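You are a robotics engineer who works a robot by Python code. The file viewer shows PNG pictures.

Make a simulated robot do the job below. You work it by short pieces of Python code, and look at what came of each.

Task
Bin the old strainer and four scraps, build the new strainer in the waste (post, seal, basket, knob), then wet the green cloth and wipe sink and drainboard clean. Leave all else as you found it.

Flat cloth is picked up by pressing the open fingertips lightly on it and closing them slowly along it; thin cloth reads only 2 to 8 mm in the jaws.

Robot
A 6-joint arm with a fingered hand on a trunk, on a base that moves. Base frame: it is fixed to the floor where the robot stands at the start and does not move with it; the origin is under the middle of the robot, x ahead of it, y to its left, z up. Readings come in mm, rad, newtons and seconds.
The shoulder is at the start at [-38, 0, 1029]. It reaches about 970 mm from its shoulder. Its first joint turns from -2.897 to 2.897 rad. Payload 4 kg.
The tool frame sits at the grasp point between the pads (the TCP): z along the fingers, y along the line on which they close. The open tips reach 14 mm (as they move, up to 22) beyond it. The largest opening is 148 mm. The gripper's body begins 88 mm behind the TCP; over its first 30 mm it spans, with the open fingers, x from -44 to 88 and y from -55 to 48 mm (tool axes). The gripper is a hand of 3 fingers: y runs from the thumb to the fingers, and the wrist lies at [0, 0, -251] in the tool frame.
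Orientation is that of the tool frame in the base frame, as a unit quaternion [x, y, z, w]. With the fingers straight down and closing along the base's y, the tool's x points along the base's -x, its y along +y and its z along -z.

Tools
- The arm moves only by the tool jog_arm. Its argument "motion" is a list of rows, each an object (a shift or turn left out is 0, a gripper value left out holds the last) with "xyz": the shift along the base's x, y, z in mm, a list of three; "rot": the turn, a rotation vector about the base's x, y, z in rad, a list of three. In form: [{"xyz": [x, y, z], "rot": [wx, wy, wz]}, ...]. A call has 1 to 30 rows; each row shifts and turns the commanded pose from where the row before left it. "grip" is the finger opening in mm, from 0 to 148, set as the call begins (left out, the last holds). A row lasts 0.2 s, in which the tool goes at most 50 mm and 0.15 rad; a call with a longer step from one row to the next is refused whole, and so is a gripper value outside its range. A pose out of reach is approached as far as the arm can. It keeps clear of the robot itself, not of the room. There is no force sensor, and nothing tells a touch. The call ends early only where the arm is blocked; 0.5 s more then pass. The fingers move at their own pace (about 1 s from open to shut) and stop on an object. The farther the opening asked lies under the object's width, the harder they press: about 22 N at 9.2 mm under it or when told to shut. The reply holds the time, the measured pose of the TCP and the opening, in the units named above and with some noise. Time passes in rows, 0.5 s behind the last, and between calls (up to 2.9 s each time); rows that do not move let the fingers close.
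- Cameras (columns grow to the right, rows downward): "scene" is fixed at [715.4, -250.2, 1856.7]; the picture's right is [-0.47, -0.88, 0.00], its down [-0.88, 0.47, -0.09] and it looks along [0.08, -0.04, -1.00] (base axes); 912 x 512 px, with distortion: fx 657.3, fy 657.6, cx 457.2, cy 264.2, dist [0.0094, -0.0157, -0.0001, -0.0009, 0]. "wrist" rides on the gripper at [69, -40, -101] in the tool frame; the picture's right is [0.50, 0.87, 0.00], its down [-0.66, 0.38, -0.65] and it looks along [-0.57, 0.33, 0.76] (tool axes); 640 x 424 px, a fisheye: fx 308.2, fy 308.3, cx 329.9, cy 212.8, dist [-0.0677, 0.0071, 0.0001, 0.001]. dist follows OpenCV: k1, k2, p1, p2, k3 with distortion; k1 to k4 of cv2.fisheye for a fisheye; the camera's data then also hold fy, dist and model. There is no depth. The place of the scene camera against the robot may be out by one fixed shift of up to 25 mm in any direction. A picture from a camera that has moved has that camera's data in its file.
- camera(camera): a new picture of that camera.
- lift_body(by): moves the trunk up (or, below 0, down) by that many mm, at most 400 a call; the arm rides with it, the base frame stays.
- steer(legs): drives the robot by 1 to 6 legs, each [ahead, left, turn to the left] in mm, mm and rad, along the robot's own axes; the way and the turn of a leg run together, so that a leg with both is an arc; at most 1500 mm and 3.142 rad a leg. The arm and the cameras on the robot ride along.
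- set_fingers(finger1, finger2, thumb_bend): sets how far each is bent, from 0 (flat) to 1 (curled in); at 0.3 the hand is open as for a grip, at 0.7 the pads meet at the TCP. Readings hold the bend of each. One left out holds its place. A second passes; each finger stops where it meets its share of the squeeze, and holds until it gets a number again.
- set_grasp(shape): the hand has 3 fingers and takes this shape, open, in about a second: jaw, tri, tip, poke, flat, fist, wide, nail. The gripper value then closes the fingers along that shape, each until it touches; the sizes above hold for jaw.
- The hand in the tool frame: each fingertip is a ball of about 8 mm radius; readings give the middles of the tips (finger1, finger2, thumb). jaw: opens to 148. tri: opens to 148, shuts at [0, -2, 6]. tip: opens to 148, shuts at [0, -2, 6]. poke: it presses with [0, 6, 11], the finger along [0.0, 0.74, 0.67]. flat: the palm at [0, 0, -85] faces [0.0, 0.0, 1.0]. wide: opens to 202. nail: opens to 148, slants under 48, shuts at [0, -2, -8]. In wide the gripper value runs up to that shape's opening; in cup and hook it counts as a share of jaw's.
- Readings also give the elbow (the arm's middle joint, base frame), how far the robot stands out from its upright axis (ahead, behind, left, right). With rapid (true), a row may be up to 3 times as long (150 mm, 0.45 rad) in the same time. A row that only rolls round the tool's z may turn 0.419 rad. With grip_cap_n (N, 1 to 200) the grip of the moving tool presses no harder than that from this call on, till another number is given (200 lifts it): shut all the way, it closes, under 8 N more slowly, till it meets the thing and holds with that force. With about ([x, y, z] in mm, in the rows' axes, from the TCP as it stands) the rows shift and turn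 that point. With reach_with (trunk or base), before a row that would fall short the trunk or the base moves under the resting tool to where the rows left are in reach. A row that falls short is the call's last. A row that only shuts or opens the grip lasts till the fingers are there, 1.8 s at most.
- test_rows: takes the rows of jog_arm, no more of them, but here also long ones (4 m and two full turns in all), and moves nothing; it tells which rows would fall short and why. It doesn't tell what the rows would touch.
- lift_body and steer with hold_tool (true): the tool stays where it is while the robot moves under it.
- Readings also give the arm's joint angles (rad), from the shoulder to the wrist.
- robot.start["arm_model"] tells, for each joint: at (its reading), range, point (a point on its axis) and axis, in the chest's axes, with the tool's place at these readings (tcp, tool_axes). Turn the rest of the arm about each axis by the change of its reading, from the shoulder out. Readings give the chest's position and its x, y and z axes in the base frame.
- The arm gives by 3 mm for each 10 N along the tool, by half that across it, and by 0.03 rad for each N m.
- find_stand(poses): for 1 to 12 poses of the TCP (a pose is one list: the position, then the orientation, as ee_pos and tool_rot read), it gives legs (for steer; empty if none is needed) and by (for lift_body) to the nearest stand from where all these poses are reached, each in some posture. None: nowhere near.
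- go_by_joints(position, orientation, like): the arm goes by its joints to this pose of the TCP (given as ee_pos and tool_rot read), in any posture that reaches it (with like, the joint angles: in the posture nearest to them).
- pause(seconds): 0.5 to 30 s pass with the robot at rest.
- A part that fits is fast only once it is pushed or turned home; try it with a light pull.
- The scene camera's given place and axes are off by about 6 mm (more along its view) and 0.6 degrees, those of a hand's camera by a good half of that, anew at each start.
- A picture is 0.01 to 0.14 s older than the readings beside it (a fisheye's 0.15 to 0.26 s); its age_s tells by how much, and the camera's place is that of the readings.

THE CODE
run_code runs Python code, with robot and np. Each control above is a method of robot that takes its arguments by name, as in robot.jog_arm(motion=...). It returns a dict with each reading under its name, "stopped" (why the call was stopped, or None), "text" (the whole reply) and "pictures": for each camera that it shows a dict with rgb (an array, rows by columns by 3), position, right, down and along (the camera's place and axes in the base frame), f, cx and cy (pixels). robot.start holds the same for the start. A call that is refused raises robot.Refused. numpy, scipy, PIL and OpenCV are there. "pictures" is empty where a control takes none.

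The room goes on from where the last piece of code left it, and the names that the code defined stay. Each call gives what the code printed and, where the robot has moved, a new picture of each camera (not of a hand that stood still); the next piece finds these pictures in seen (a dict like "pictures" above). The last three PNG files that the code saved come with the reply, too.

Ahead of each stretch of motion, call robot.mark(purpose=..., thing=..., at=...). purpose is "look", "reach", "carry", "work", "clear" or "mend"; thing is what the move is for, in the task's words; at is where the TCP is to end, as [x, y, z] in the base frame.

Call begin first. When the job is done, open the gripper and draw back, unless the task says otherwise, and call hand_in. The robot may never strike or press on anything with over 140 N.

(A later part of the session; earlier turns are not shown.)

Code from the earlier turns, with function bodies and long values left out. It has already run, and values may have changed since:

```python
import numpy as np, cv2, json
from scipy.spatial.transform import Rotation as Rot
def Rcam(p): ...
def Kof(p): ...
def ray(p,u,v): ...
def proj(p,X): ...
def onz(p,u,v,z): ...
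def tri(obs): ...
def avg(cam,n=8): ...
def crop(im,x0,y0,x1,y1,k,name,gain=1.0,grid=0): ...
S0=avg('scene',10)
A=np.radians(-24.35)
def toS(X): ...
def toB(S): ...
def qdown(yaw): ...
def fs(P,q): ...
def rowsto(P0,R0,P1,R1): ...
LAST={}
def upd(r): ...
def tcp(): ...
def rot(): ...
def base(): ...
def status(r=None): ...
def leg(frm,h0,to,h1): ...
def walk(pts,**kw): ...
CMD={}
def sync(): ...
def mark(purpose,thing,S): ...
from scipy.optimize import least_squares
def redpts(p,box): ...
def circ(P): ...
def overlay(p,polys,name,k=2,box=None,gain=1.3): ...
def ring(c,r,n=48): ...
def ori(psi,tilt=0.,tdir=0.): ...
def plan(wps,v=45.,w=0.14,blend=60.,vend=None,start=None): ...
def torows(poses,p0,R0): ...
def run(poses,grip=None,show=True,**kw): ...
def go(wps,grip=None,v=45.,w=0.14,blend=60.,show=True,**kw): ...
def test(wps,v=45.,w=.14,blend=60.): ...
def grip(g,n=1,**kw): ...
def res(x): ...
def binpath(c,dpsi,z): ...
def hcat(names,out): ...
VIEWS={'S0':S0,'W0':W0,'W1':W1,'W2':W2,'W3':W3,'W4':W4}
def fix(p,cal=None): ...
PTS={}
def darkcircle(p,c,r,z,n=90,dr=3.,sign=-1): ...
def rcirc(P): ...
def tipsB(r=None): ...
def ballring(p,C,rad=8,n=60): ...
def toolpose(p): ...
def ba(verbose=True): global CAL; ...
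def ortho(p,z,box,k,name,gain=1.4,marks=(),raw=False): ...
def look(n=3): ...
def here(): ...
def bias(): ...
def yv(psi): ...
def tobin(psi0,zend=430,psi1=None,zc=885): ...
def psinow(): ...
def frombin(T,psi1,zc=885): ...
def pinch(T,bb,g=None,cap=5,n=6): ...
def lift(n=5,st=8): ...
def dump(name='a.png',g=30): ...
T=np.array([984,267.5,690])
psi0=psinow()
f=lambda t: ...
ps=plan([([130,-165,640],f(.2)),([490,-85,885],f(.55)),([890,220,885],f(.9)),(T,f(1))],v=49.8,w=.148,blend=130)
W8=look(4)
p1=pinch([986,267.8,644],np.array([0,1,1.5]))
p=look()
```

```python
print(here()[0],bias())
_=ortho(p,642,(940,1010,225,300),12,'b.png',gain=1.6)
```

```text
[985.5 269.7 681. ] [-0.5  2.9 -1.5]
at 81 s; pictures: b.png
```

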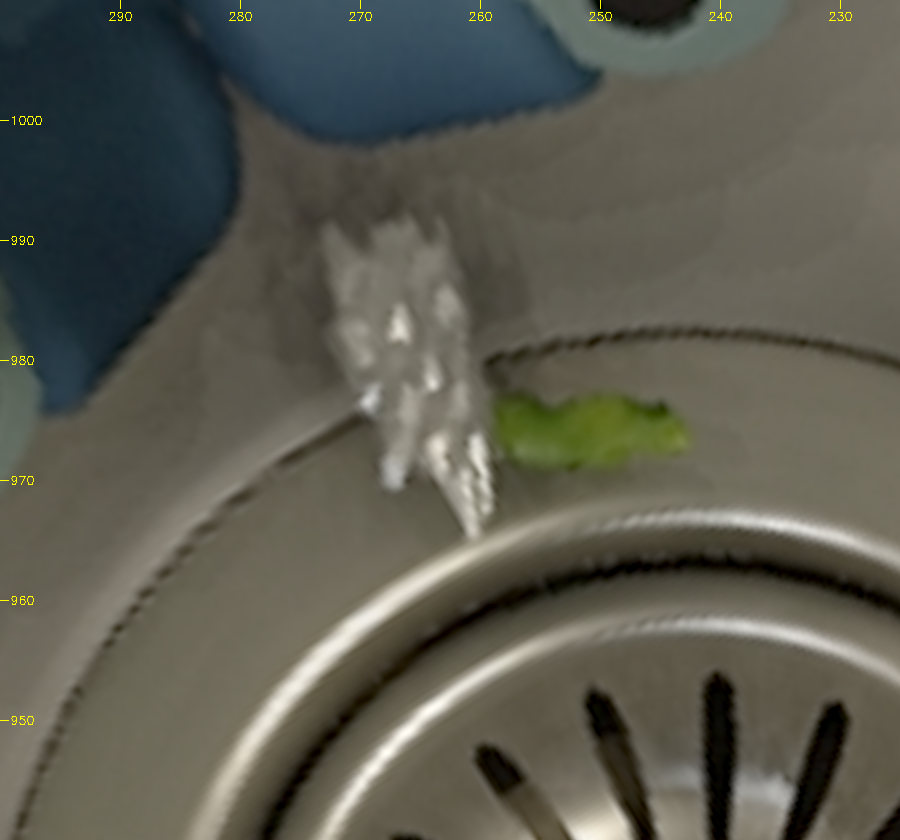

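```python
mark('mend','scrap',[982.5,266.2,644])
T=np.array([982.5,266.2,643.5]); bb=np.array([0.3,1.3,1.]); R=ori(14,2.5,25)
go([(T-bb+[0,0,14],R,6),(T-bb,R,5)],blend=4,grip=27,grip_cap_n=20,show=False)
print('down',here()[0],LAST['opening'],LAST['fingertips'])
p1=look(2)
grip(0,n=10,grip_cap_n=7); print(here()[0])
p=look();crop(p1['rgb'],250,130,420,280,5,'a.png',1.7,10);crop(p['rgb'],250,130,420,280,5,'b.png',1.7,10)
```

```text
down [982.3 266.5 644.7] 27.4 [[17.8, 10.6, -8.0], [-18.1, 10.2, -9.1], [0.1, -20.9, -8.3]]
open 10.1 [[8.7, 6.2, -8.9], [-9.2, 5.1, -10.2], [-0.2, -13.4, -8.7]] [0.73, 0.74, 0.6] None
[982.6 266.5 644.1]
at 85 s; pictures: scene, wrist, a.png, b.png
```

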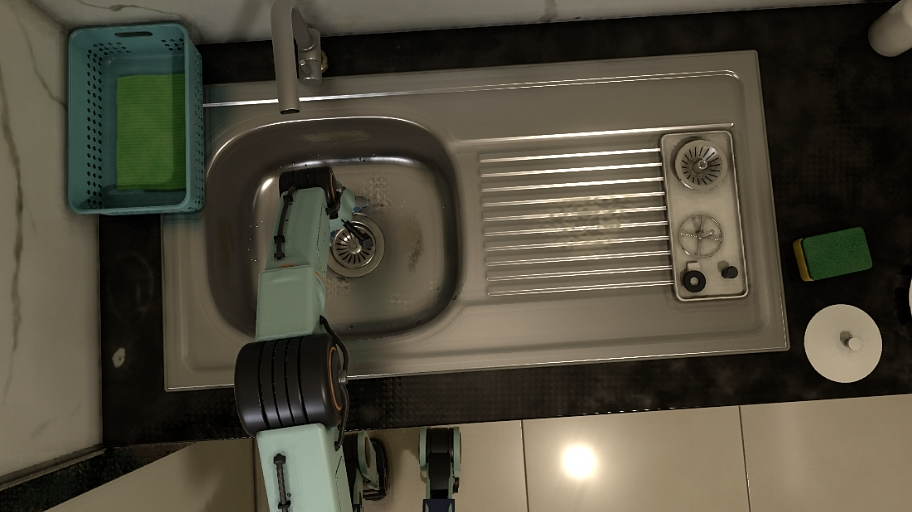

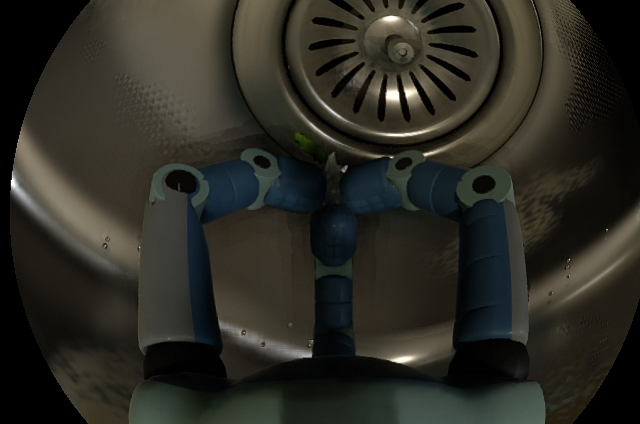

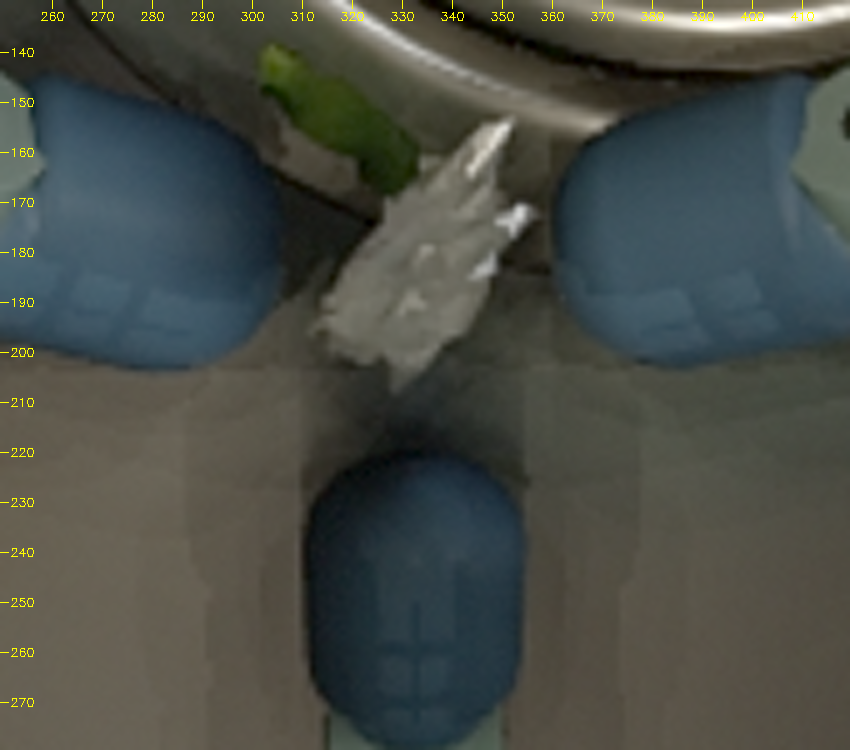

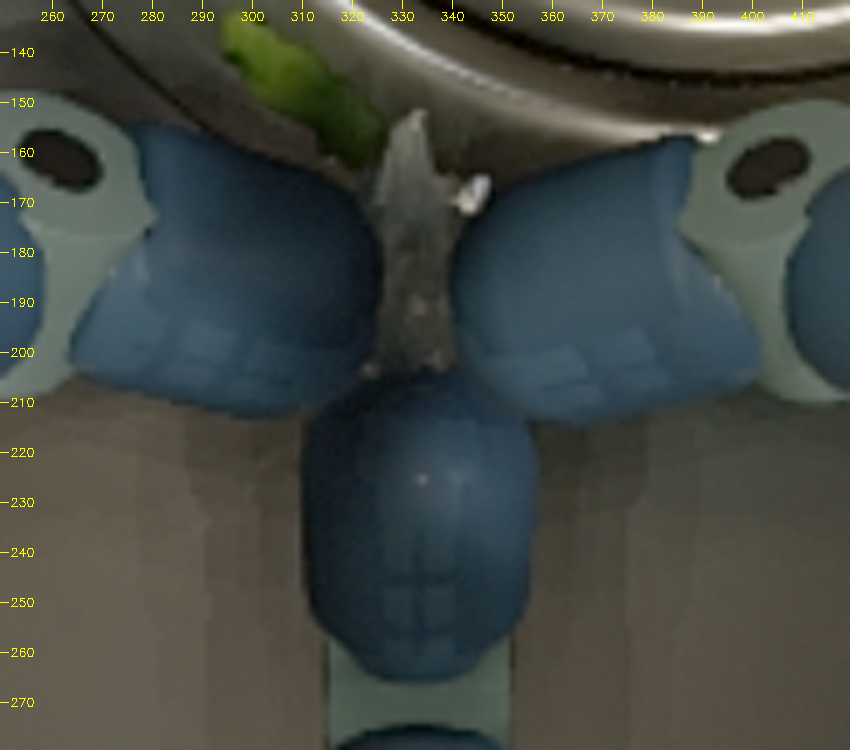

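```python
mark('carry','scrap',[-95,-151,430])
lift()
W9=look(4); VIEWS['W9']=W9
crop(W9['rgb'],230,70,450,280,5,'b.png',1.7,10)
_=ortho(W9,641,(940,1010,225,300),10,'c.png',gain=1.6)
if LAST['opening']>5:
    dump()
```

```text
lifted 9.8 [[10.9, 5.8, -9.0], [-9.2, 5.1, -10.2], [-0.2, -13.4, -8.7]]
!! ['stands out: [260.0, 312.0, 350.0, 393.0]', 'chest position: [382.3, 64.4, 1034.3]', 'chest axes: [[0.8958, -0.4035, -0.1865], [0.4106, 0.9118, -0.0005], [0.1703, -0.0762, 0.9824]]']
at bin 31 [ 343.3 -117.   787. ] 9.4
open 28.8 [[21.1, 11.7, -7.7], [-18.8, 10.4, -9.0], [0.1, -22.8, -8.0]] [0.67, 0.67, 0.55] None
at 93 s; pictures: scene, wrist, b.png, c.png, a.png
```

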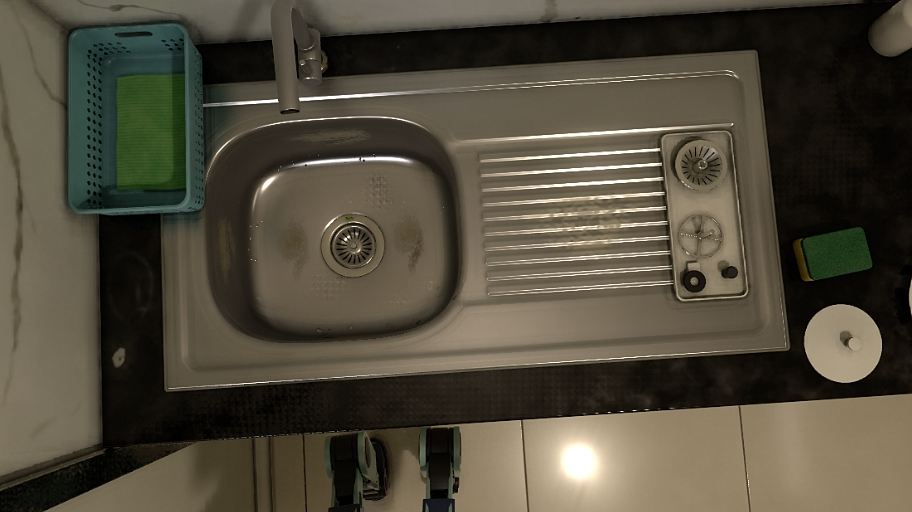

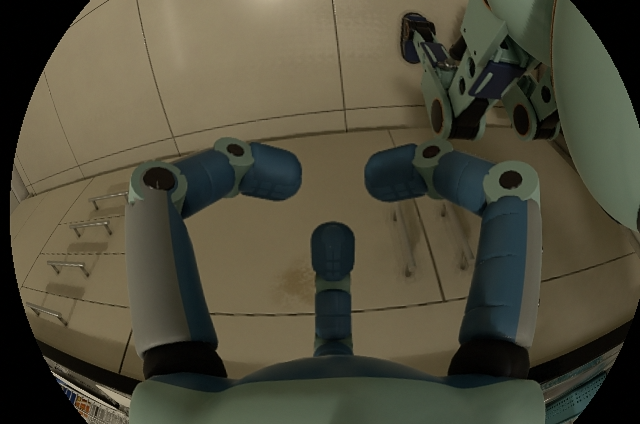

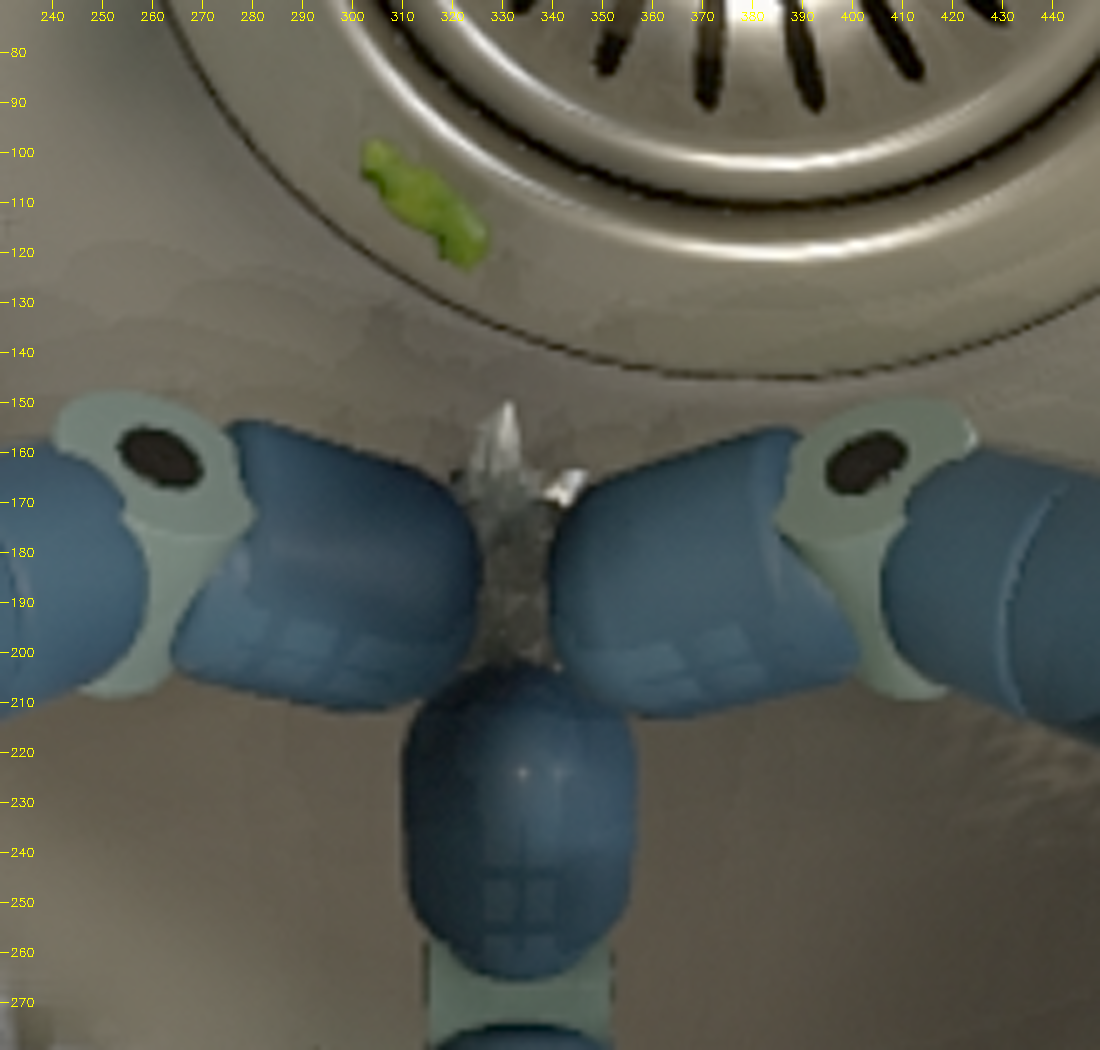

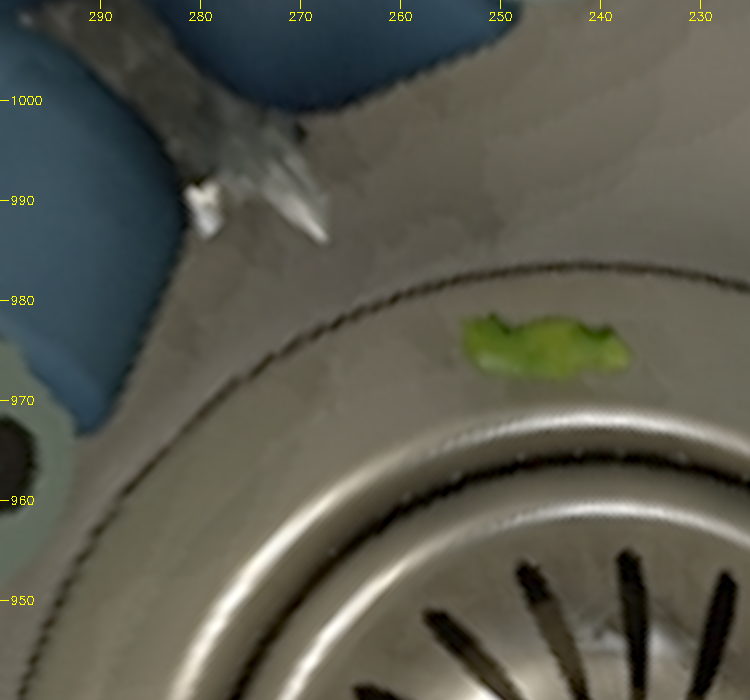

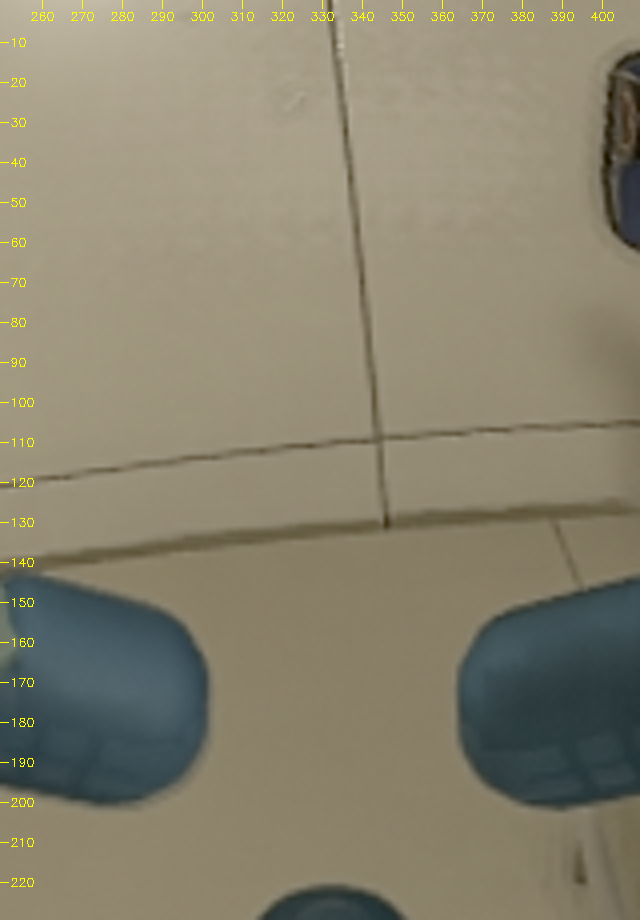

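```python
class Stop(Exception): pass
def run(poses,grip=None,show=True,soft=False,**kw):
    nch=int(np.ceil(len(poses)/30)); 
    for ch in np.array_split(np.arange(len(poses)),nch):
        ps=[poses[i] for i in ch]
        a=dict(motion=torows(ps,CMD['p'],CMD['R']),**kw)
        if grip is not None: a['grip']=float(grip)
        r=upd(robot.jog_arm(**a))
        if r['stopped'] or 'short' in r['text']:
            print('!!',r['stopped'],[l for l in r['text'].split('\n') if 'short' in l or 'stopped' in l]); sync(); status()
            if soft: return r
            raise Stop()
        CMD['p'],CMD['R']=ps[-1]
    if show: status(); print('   err',toS(tcp()-CMD['p']),'rows',len(poses))
    return r
print(LAST['text']); status()
WA=look(12)
g=WA['rgb'].mean(2); hp=g-cv2.GaussianBlur(g,(0,0),6)
crop(np.dstack([128+hp*8]*3),180,0,480,150,5,'a.png',1,10)
crop(WA['rgb'],295,0,355,50,16,'b.png',1.2,10)
print(toS(onz(fix(WA),322,24,4)))
S1=avg('scene',12); d=(S1['rgb']-S0['rgb']).mean(2)
crop(S1['rgb'],430,400,740,512,4,'c.png',1,20)
```

```text
clock: 92.5
ee_pos: [265.9, -249.8, 785.9]
tool_rot: [0.503, 0.864, 0.0, -0.005]
opening: 28.8
shape: nail
bend: [0.67, 0.67, 0.55]
fingertips: [[21.1, 11.7, -7.7], [-18.8, 10.4, -9.0], [0.1, -22.8, -8.0]]
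joint angles: [1.592, 0.429, 0.0, 2.4, 0.52, 0.361, -3.021]
elbow: [381.5, -147.7, 1348.8]
joints allow a turn about the tool's z of: [5.934, 0.0]
trunk travel left (down, up): [-179.0, 138.0]
robot x, y, heading: [440.8, 37.2, -0.424]
stands out: [260.0, 312.0, 350.0, 399.0]
chest position: [381.8, 64.1, 1034.2]
chest axes: [[0.8958, -0.4034, -0.1863], [0.4106, 0.9118, 0.0], [0.1699, -0.0765, 0.9825]]
t 92.5 stop None tcpS [ 345.2 -117.9  785.9] psi -36.1 zaxis [  -10.     1. -1000.] open 28.8 baseS [386.3 215.6] h 0.1 q [1.592, 0.429, 0.0, 2.4, 0.52, 0.361, -3.021]
[ 324. -137.    4.]
at 93 s; pictures: a.png, b.png, c.png
```

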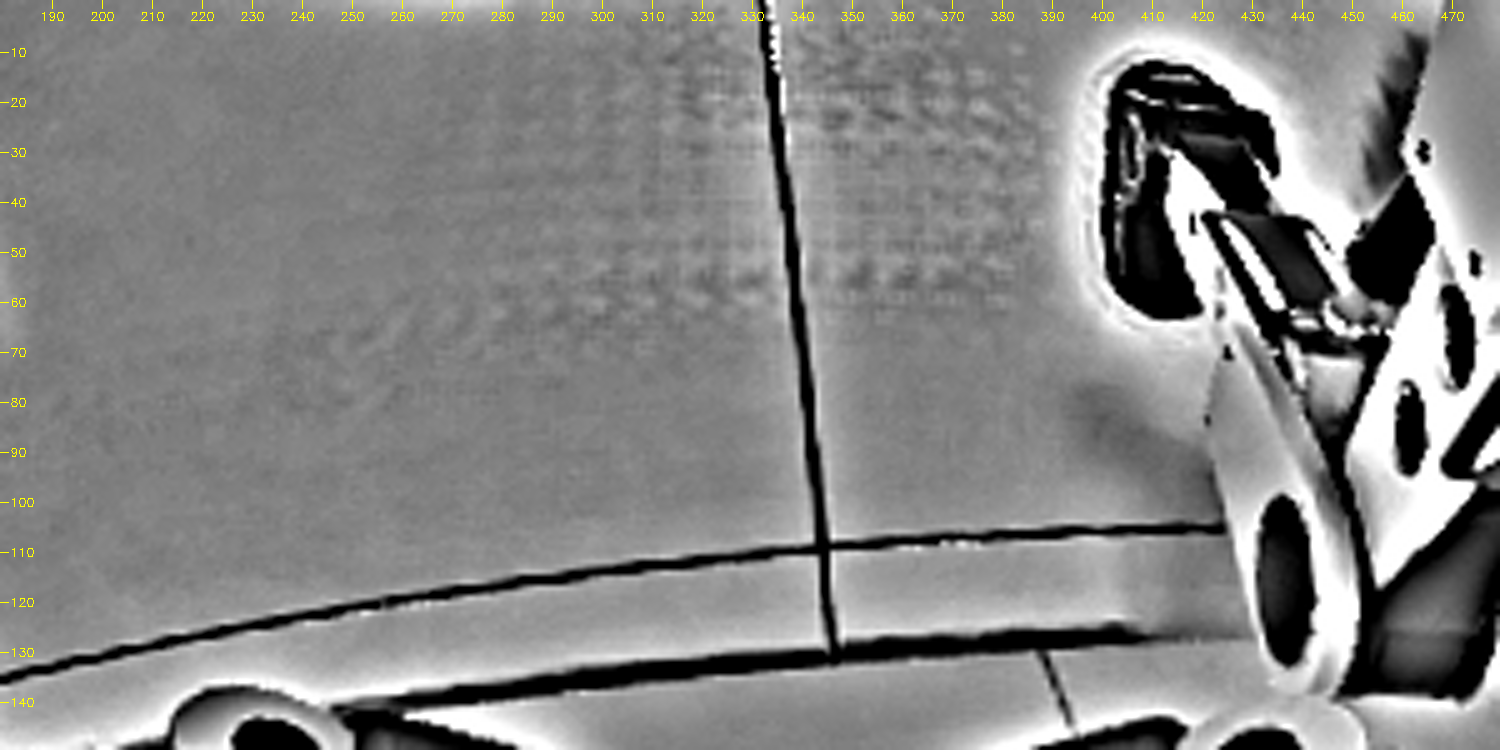

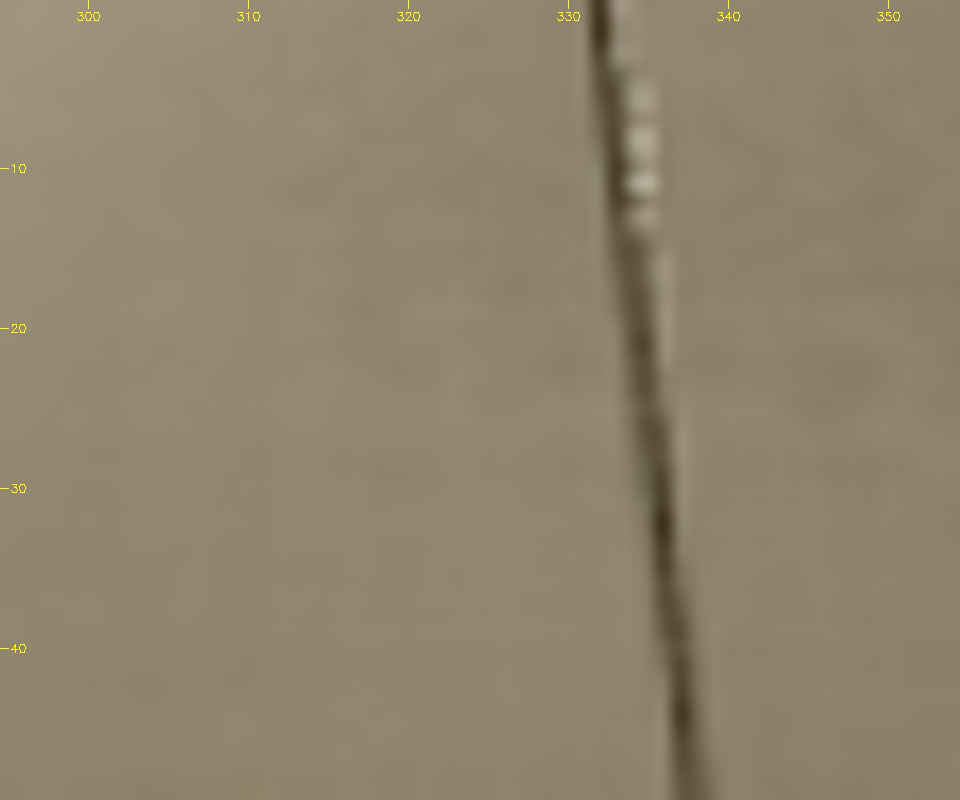

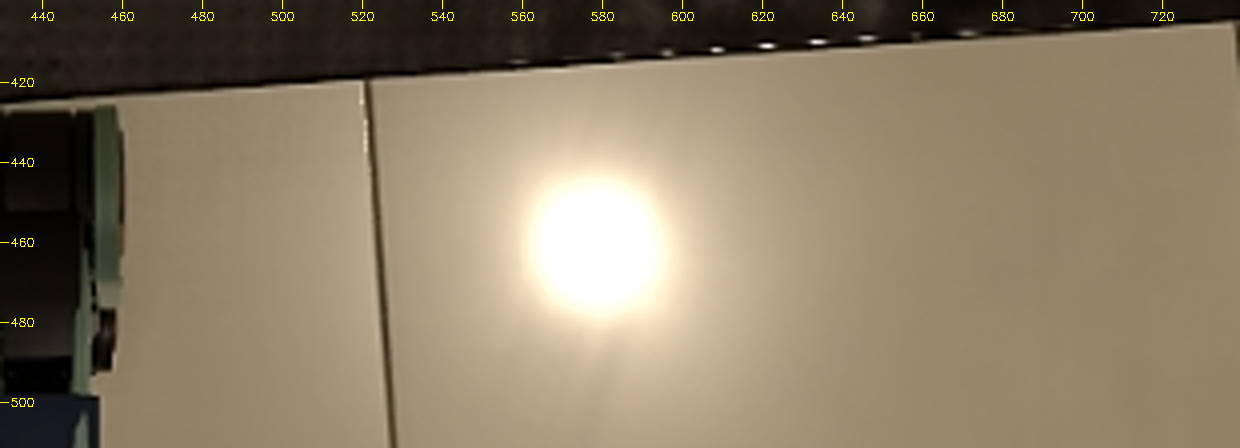

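```python
for T in ([250,-140,4],[250,-140,30],[250,-140,60]):
    for tilt in (0,20):
        l,by=fs([toB(T)],ori(-120,tilt,-90).as_quat()); print(T,tilt,l,by)
mark('mend','scrap (dropped on the floor)',[330,-160,600])
wps=[([350,-160,600],ori(-75,25,170))]
test(wps)
r=go(wps,v=40)
WA=look(10)
g=WA['rgb'].mean(2); hp=g-cv2.GaussianBlur(g,(0,0),6)
crop(np.dstack([128+hp*6]*3),100,0,560,300,3,'a.png',1,20)
_=ortho(WA,3,(-100,600,-550,250),1.5,'b.png',gain=1.1)
```

```text
[250, -140, 4] 0 None None
[250, -140, 4] 20 None None
[250, -140, 30] 0 None None
[250, -140, 30] 20 None None
[250, -140, 60] 0 None None
[250, -140, 60] 20 None None
7 every row is in reach
t 95.0 stop None tcpS [ 351.4 -157.5  601.2] psi -73.0 zaxis [-416.   79. -906.] open 28.9 baseS [386.3 215.6] h 0.1 q [1.23, 1.028, 0.0, 1.997, -0.635, 0.342, -0.867]
   err [1.4 2.5 1.2] rows 7
at 95 s; pictures: scene, wrist, a.png, b.png
```

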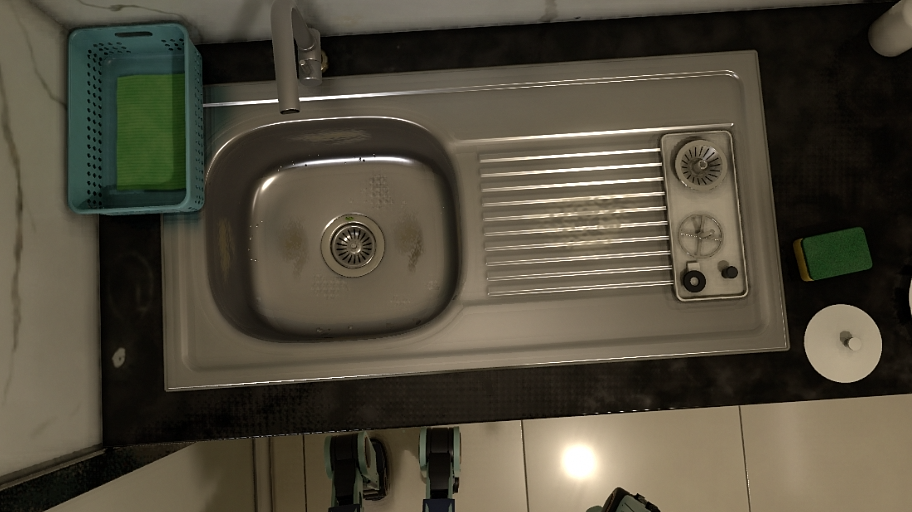

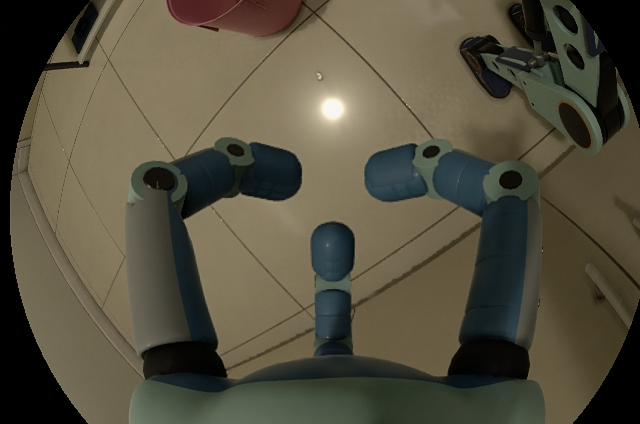

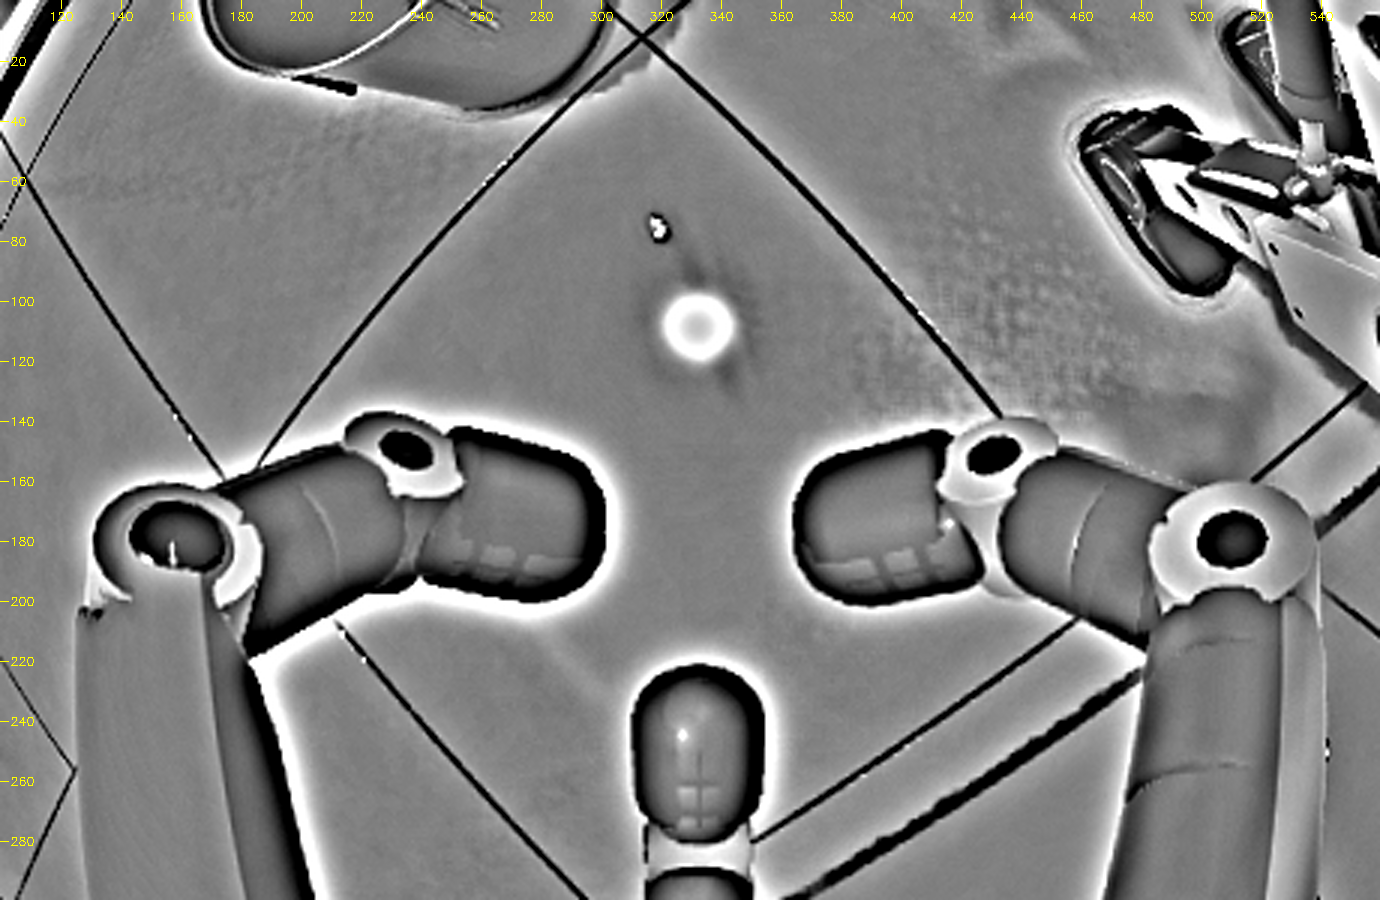

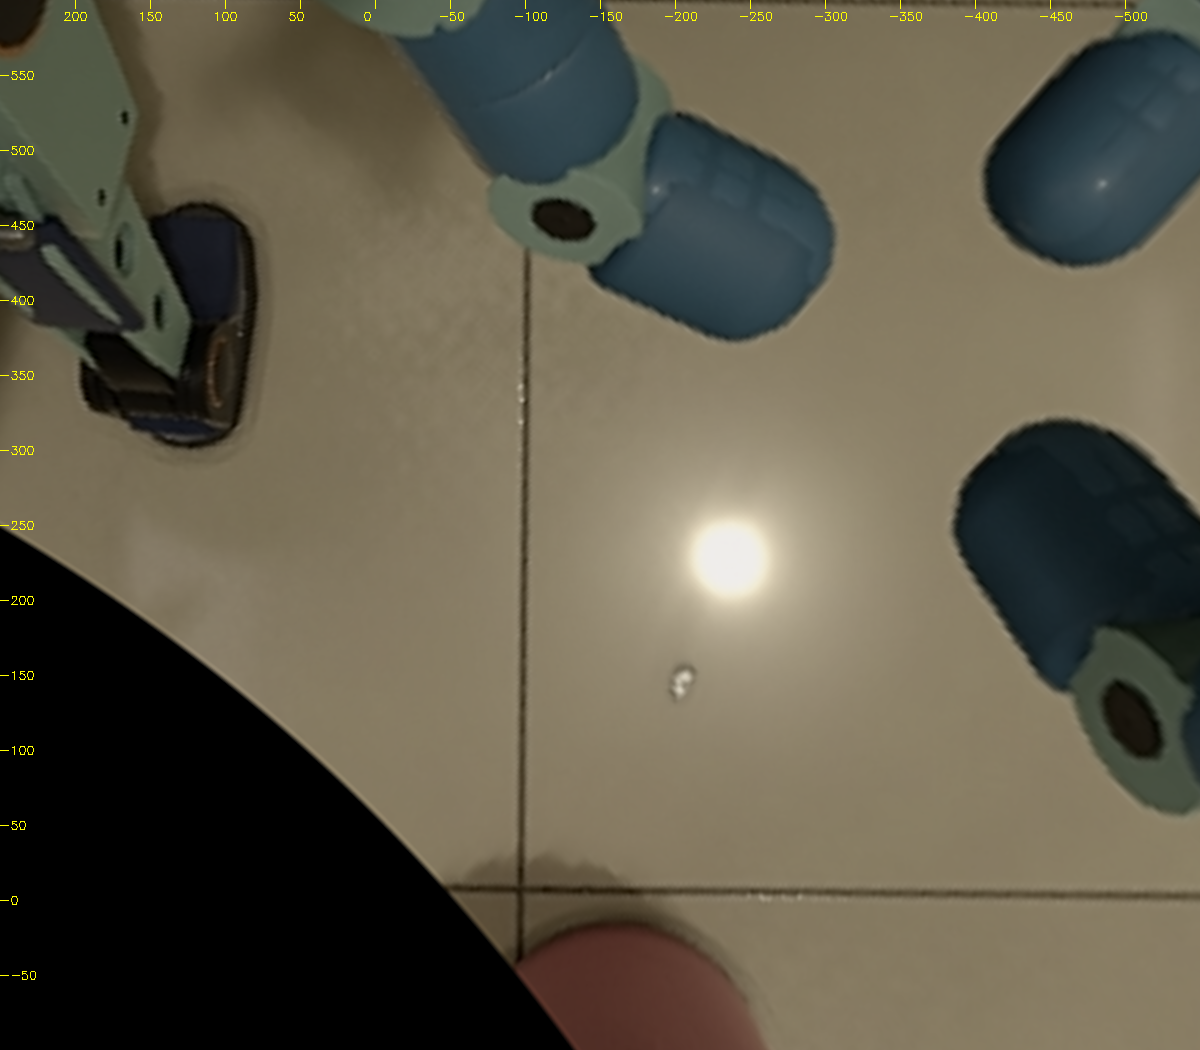

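```python
AM=robot.start['arm_model']; JI=[0,1,3,4,5,6]
QLO=np.array([AM['range'][i][0] for i in JI]);QHI=np.array([AM['range'][i][1] for i in JI])
def chest(bs,hd,t=0):
    h=A+np.radians(hd); Rz=Rot.from_euler('z',h); 
    return toB([bs[0],bs[1],0])+Rz.apply([-66-0.116*t,0,1034.3+1.028*t]), (Rz*Rot.from_euler('y',0.1873-0.000396*t)).as_matrix()
def fk(q,ch):
    R=np.eye(3);t=np.zeros(3);pts=[]
    for j,i in enumerate(JI):
        pt=np.array(AM['point'][i]);pts.append(R@pt+t)
        Ri=Rot.from_rotvec(np.array(AM['axis'][i])*(q[j]-AM['at'][i])).as_matrix()
        t=t+R@(pt-Ri@pt);R=R@Ri
    P=R@np.array(AM['tcp'])+t;RT=R@np.array(AM['tool_axes']).T
    return ch[0]+ch[1]@P, ch[1]@RT, [ch[0]+ch[1]@x for x in pts]
def ik(P,R,q0,ch):
    Rm=R.as_matrix()
    def f(q):
        p,r,_=fk(q,ch); return np.r_[p-P,300*Rot.from_matrix(r@Rm.T).as_rotvec(),.05*(q-q0)]
    s=least_squares(f,q0,method='lm'); return s.x,np.linalg.norm(s.fun[:6])
def qnow(): return np.array(LAST['joint angles'])[JI]
def chnow(): return np.array(LAST['chest position']),np.array(LAST['chest axes']).T
def track(ps,ch=None,q=None,verbose=False):
    ch=ch or chnow(); q=qnow() if q is None else q; Q=[];E=[]
    for P,R in ps:
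        q,e=ik(P,R,q,ch);Q.append(q);E.append(e)
    Q=np.array(Q); m=np.minimum(Q-QLO,QHI-Q).min(0)
    if verbose: print('rows',len(ps),'err %.1f'%max(E),'margin',np.round(m,2).tolist(),'maxstep',np.round(np.abs(np.diff(Q,axis=0)).max(0),2).tolist() if len(Q)>1 else '','end',np.round(Q[-1],2).tolist())
    return Q,max(E),m
p_,r_,_=fk(qnow(),chnow()); print(p_-tcp(),Rot.from_matrix(r_@rot().as_matrix().T).magnitude())
for bs,hd in (((290,135),-95),((285,120),-90),((270,120),-80),((300,140),-105)):
  for psi in (-140,-200,-230):
    ch=chest(bs,hd,-179); q,e=ik(toB([145,-204,4]),ori(psi),np.array([.3,2,.5,0,.4,0.]),ch)
    print(bs,hd,psi,np.round(q,2).tolist(),round(e,1),[toS(x).round() for x in fk(q,ch)[2][2:3]])
```

```text
[ 0.   0.2 -0.5] 0.003553829013090418
(290, 135) -95 -140 [0.22, 1.98, 0.7, 0.26, 0.22, -1.26] 0.0 [array([ 196., -105.,  584.])]
(290, 135) -95 -200 [0.22, 1.98, 0.7, 0.26, 0.22, -0.21] 0.0 [array([ 196., -105.,  584.])]
(290, 135) -95 -230 [0.22, 1.98, 0.7, 0.26, 0.22, 0.31] 0.0 [array([ 196., -105.,  584.])]
(285, 120) -90 -140 [0.28, 1.96, 0.79, 0.47, 0.16, -1.44] 0.0 [array([ 192., -127.,  591.])]
(285, 120) -90 -200 [0.28, 1.96, 0.79, 0.47, 0.16, -0.39] 0.0 [array([ 192., -127.,  591.])]
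(285, 120) -90 -230 [0.28, 1.96, 0.79, 0.47, 0.16, 0.13] 0.0 [array([ 192., -127.,  591.])]
(270, 120) -80 -140 [0.38, 1.96, 0.83, 0.69, 0.15, -1.58] 0.0 [array([ 191., -134.,  592.])]
(270, 120) -80 -200 [0.38, 1.96, 0.83, 0.69, 0.15, -0.53] 0.0 [array([ 191., -134.,  592.])]
(270, 120) -80 -230 [0.38, 1.96, 0.83, 0.69, 0.15, -0.01] 0.0 [array([ 191., -134.,  592.])]
(300, 140) -105 -140 [0.11, 1.99, 0.64, 0.12, 0.26, -1.18] 0.0 [array([199., -92., 579.])]
(300, 140) -105 -200 [0.11, 1.99, 0.64, 0.12, 0.26, -0.14] 0.0 [array([199., -92., 579.])]
(300, 140) -105 -230 [0.11, 1.99, 0.64, 0.12, 0.26, 0.39] 0.0 [array([199., -92., 579.])]
at 95 s; pictures: none, as the robot has not moved
```

```python
mark('mend','scrap (dropped on the floor)',[145,-204,90])
ps=plan([([150,-200,560],ori(-160))],v=45); track(ps,verbose=True)
run(ps,grip=32)
r=walk([(295,138,-100)],hold_tool=True)
if r['stopped']: raise Stop()
r=upd(robot.lift_body(by=-179)); sync(); print(r['text'])
```

```text
rows 12 err 0.0 margin [0.93, 0.82, 0.57, 2.1, 1.69, 1.54] maxstep [0.07, 0.02, 0.03, 0.17, 0.03, 0.09] end [1.93, 1.24, 1.79, 0.77, 0.25, -1.47]
t 97.9 stop None tcpS [ 150.7 -199.8  560.2] psi -160.1 zaxis [   10.     2. -1000.] open 32.0 baseS [386.3 215.6] h 0.1 q [1.934, 1.236, 0.0, 1.785, 0.761, 0.264, -1.459]
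   err [0.7 0.2 0.2] rows 12
t 112.1 stop None tcpS [ 158.4 -203.5  559.6] psi -159.1 zaxis [    6.     0. -1000.] open 32.0 baseS [300.1 137. ] h -98.8 q [0.201, 0.942, 0.0, 1.977, 0.833, 0.059, -1.55]
clock: 114.7
ee_pos: [60.8, -250.0, 382.5]
tool_rot: [1.0, -0.03, 0.004, 0.0]
opening: 32.0
shape: nail
bend: [0.66, 0.66, 0.54]
fingertips: [[21.6, 12.0, -7.6], [-21.5, 11.9, -8.6], [0.4, -24.5, -7.0]]
joint angles: [0.208, 0.883, 0.0, 2.051, 2.007, 0.063, -2.733]
elbow: [91.7, -244.2, 979.0]
trunk travel left (down, up): [0.0, 317.0]
robot x, y, heading: [329.9, 1.2, -2.149]
stands out: [429.0, 307.0, 350.0, 260.0]
chest position: [351.8, 36.8, 857.7]
chest axes: [[-0.5327, -0.8109, -0.2425], [0.8358, -0.549, 0.0], [-0.1331, -0.2027, 0.9702]]
at 115 s; pictures: scene, wrist
```

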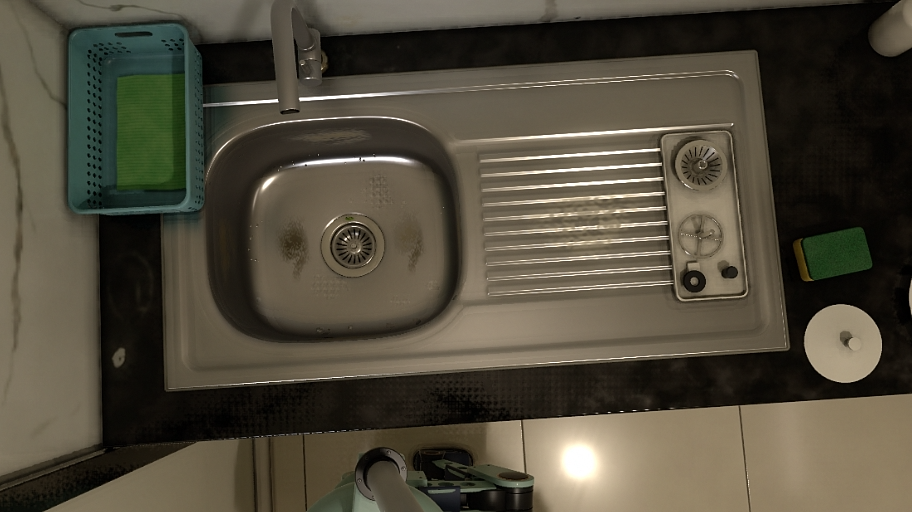

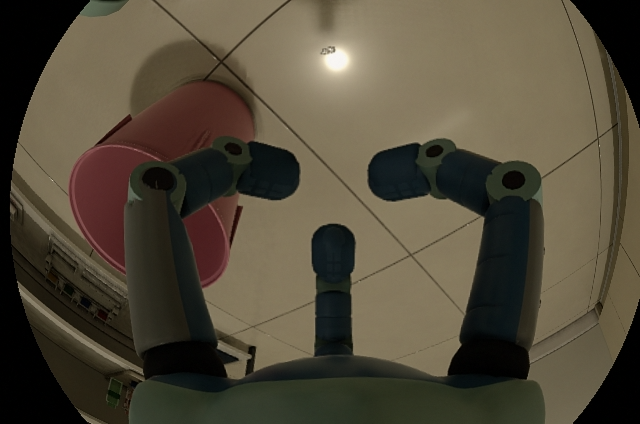

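```python
S1=avg('scene',4); crop(S1['rgb'],280,400,560,512,5,'a.png',1.5,20)
for z in (600,800,900,1000): print(z,toS(onz(fix(S1),381,470,z)))
WB=look(4); crop(WB['rgb'],300,25,370,85,12,'b.png',1,10)
print(toS(onz(fix(WB),328,50,4)))
ps=plan([([146,-204,70],ori(-190))],v=40); Q,_,_=track(ps,verbose=True); print(np.round(Q,2).tolist())
test([([146,-204,70],ori(-190)),([146,-204,3],ori(-190))])
```

```text
600 [511.5 214.6 600. ]
800 [553.5 191.5 800. ]
900 [574.5 179.9 900. ]
1000 [ 595.5  168.3 1000. ]
[ 155.7 -204.     4. ]
rows 9 err 0.0 margin [2.65, 0.31, 0.55, 0.26, 1.91, -0.12] maxstep [0.0, 0.12, 0.17, 0.98, 0.02, 1.05] end [0.2, 1.75, 1.09, 0.66, 0.08, -0.83]
[[0.21, 0.94, 2.01, 2.24, 0.07, -2.92], [0.21, 1.04, 1.93, 2.48, 0.09, -3.1], [0.2, 1.15, 1.84, 2.58, 0.1, -3.13], [0.2, 1.25, 1.74, 2.6, 0.1, -3.08], [0.2, 1.36, 1.62, 2.56, 0.09, -2.97], [0.2, 1.46, 1.5, 2.41, 0.08, -2.76], [0.2, 1.57, 1.35, 1.98, 0.05, -2.25], [0.2, 1.69, 1.18, 1.0, 0.06, -1.2], [0.2, 1.75, 1.09, 0.66, 0.08, -0.83]]
10 every row is in reach
at 115 s; pictures: scene, wrist, a.png, b.png
```

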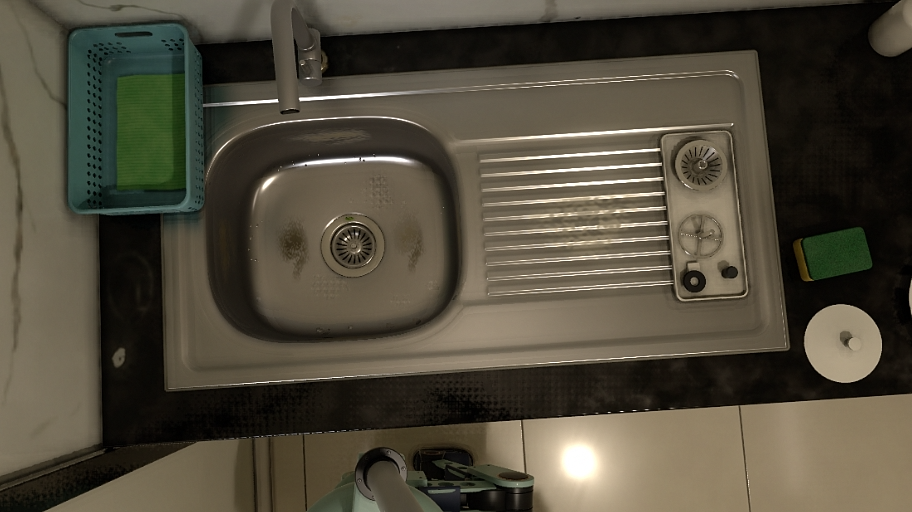

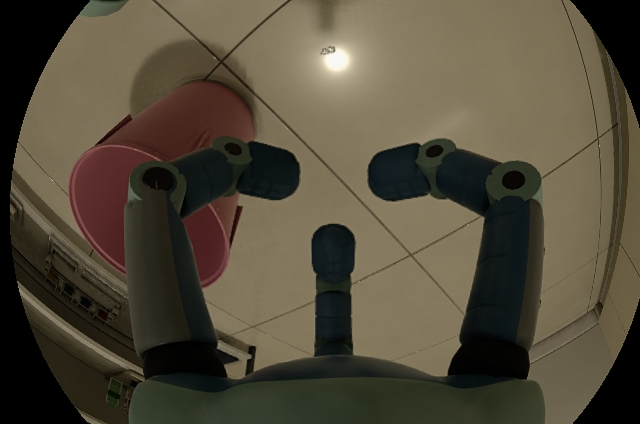

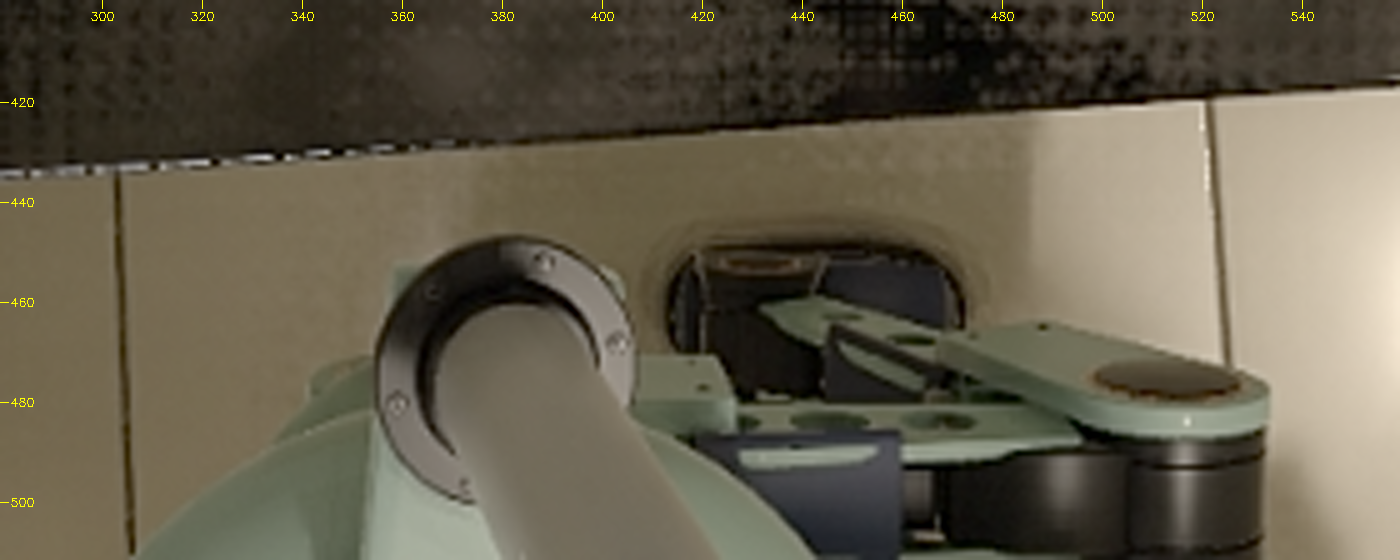

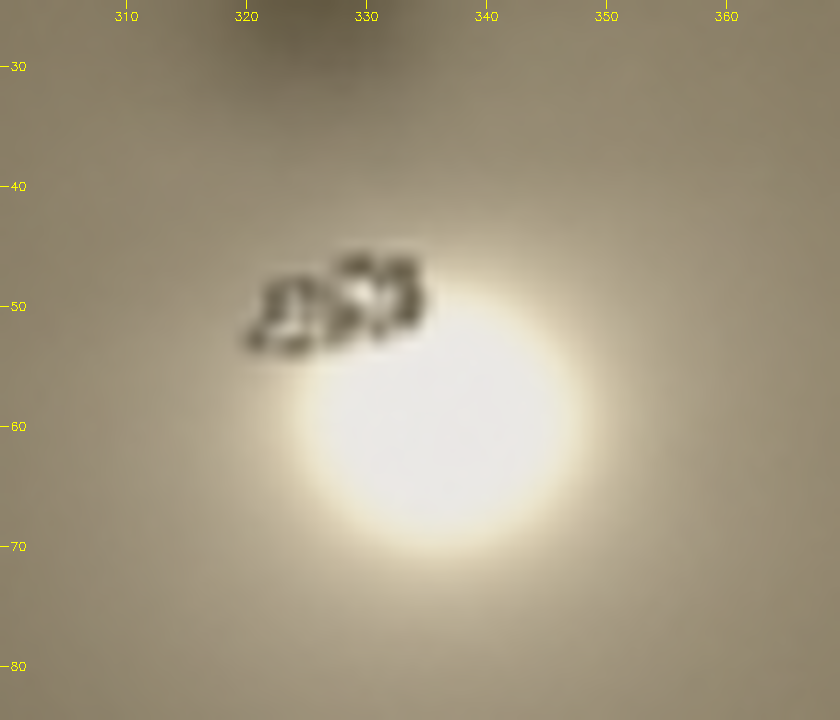

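```python
a=toS(onz(fix(WB),320.5,52.3,4));b_=toS(onz(fix(WB),334.5,48,4));print(a,b_,np.degrees(np.arctan2(*(b_-a)[[1,0]])))
ps=plan([([156,-204,300],ori(-172,12,67),25),([156,-204,70],ori(-205,7,67))],v=35); Q,_,_=track(ps,verbose=True); print(np.round(Q,2).tolist())
run(ps)
WB=look(6); print(here()[0],bias())
_=ortho(WB,4,(110,200,-250,-160),10,'b.png',gain=1.3)
```

```text
[ 144.4 -199.7    4. ] [ 165.6 -207.6    4. ] -20.443126286598673
rows 11 err 0.0 margin [2.66, 0.28, 0.56, 1.67, 1.72, 1.12] maxstep [0.0, 0.11, 0.15, 0.75, 0.09, 0.82] end [0.18, 1.78, 0.97, 0.19, 0.28, -0.08]
[[0.21, 0.92, 2.0, 1.2, 0.06, -1.88], [0.2, 0.99, 1.9, 0.45, 0.12, -1.07], [0.2, 1.07, 1.8, 0.27, 0.2, -0.82], [0.2, 1.15, 1.69, 0.22, 0.27, -0.7], [0.2, 1.24, 1.62, 0.25, 0.25, -0.64], [0.2, 1.33, 1.53, 0.28, 0.23, -0.58], [0.2, 1.42, 1.44, 0.29, 0.22, -0.5], [0.19, 1.51, 1.33, 0.28, 0.22, -0.4], [0.19, 1.61, 1.2, 0.25, 0.24, -0.28], [0.18, 1.72, 1.05, 0.21, 0.26, -0.15], [0.18, 1.78, 0.97, 0.19, 0.28, -0.08]]
t 117.7 stop None tcpS [ 155.5 -203.8   70.2] psi 154.9 zaxis [  47.  113. -992.] open 32.0 baseS [300.1 137. ] h -98.8 q [0.18, 1.775, 0.0, 0.976, 0.183, 0.278, -0.077]
   err [-0.5  0.2  0.2] rows 11
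[ 155.9 -203.6   70.9] [-0.1  0.4  0.9]
at 118 s; pictures: scene, wrist, b.png
```

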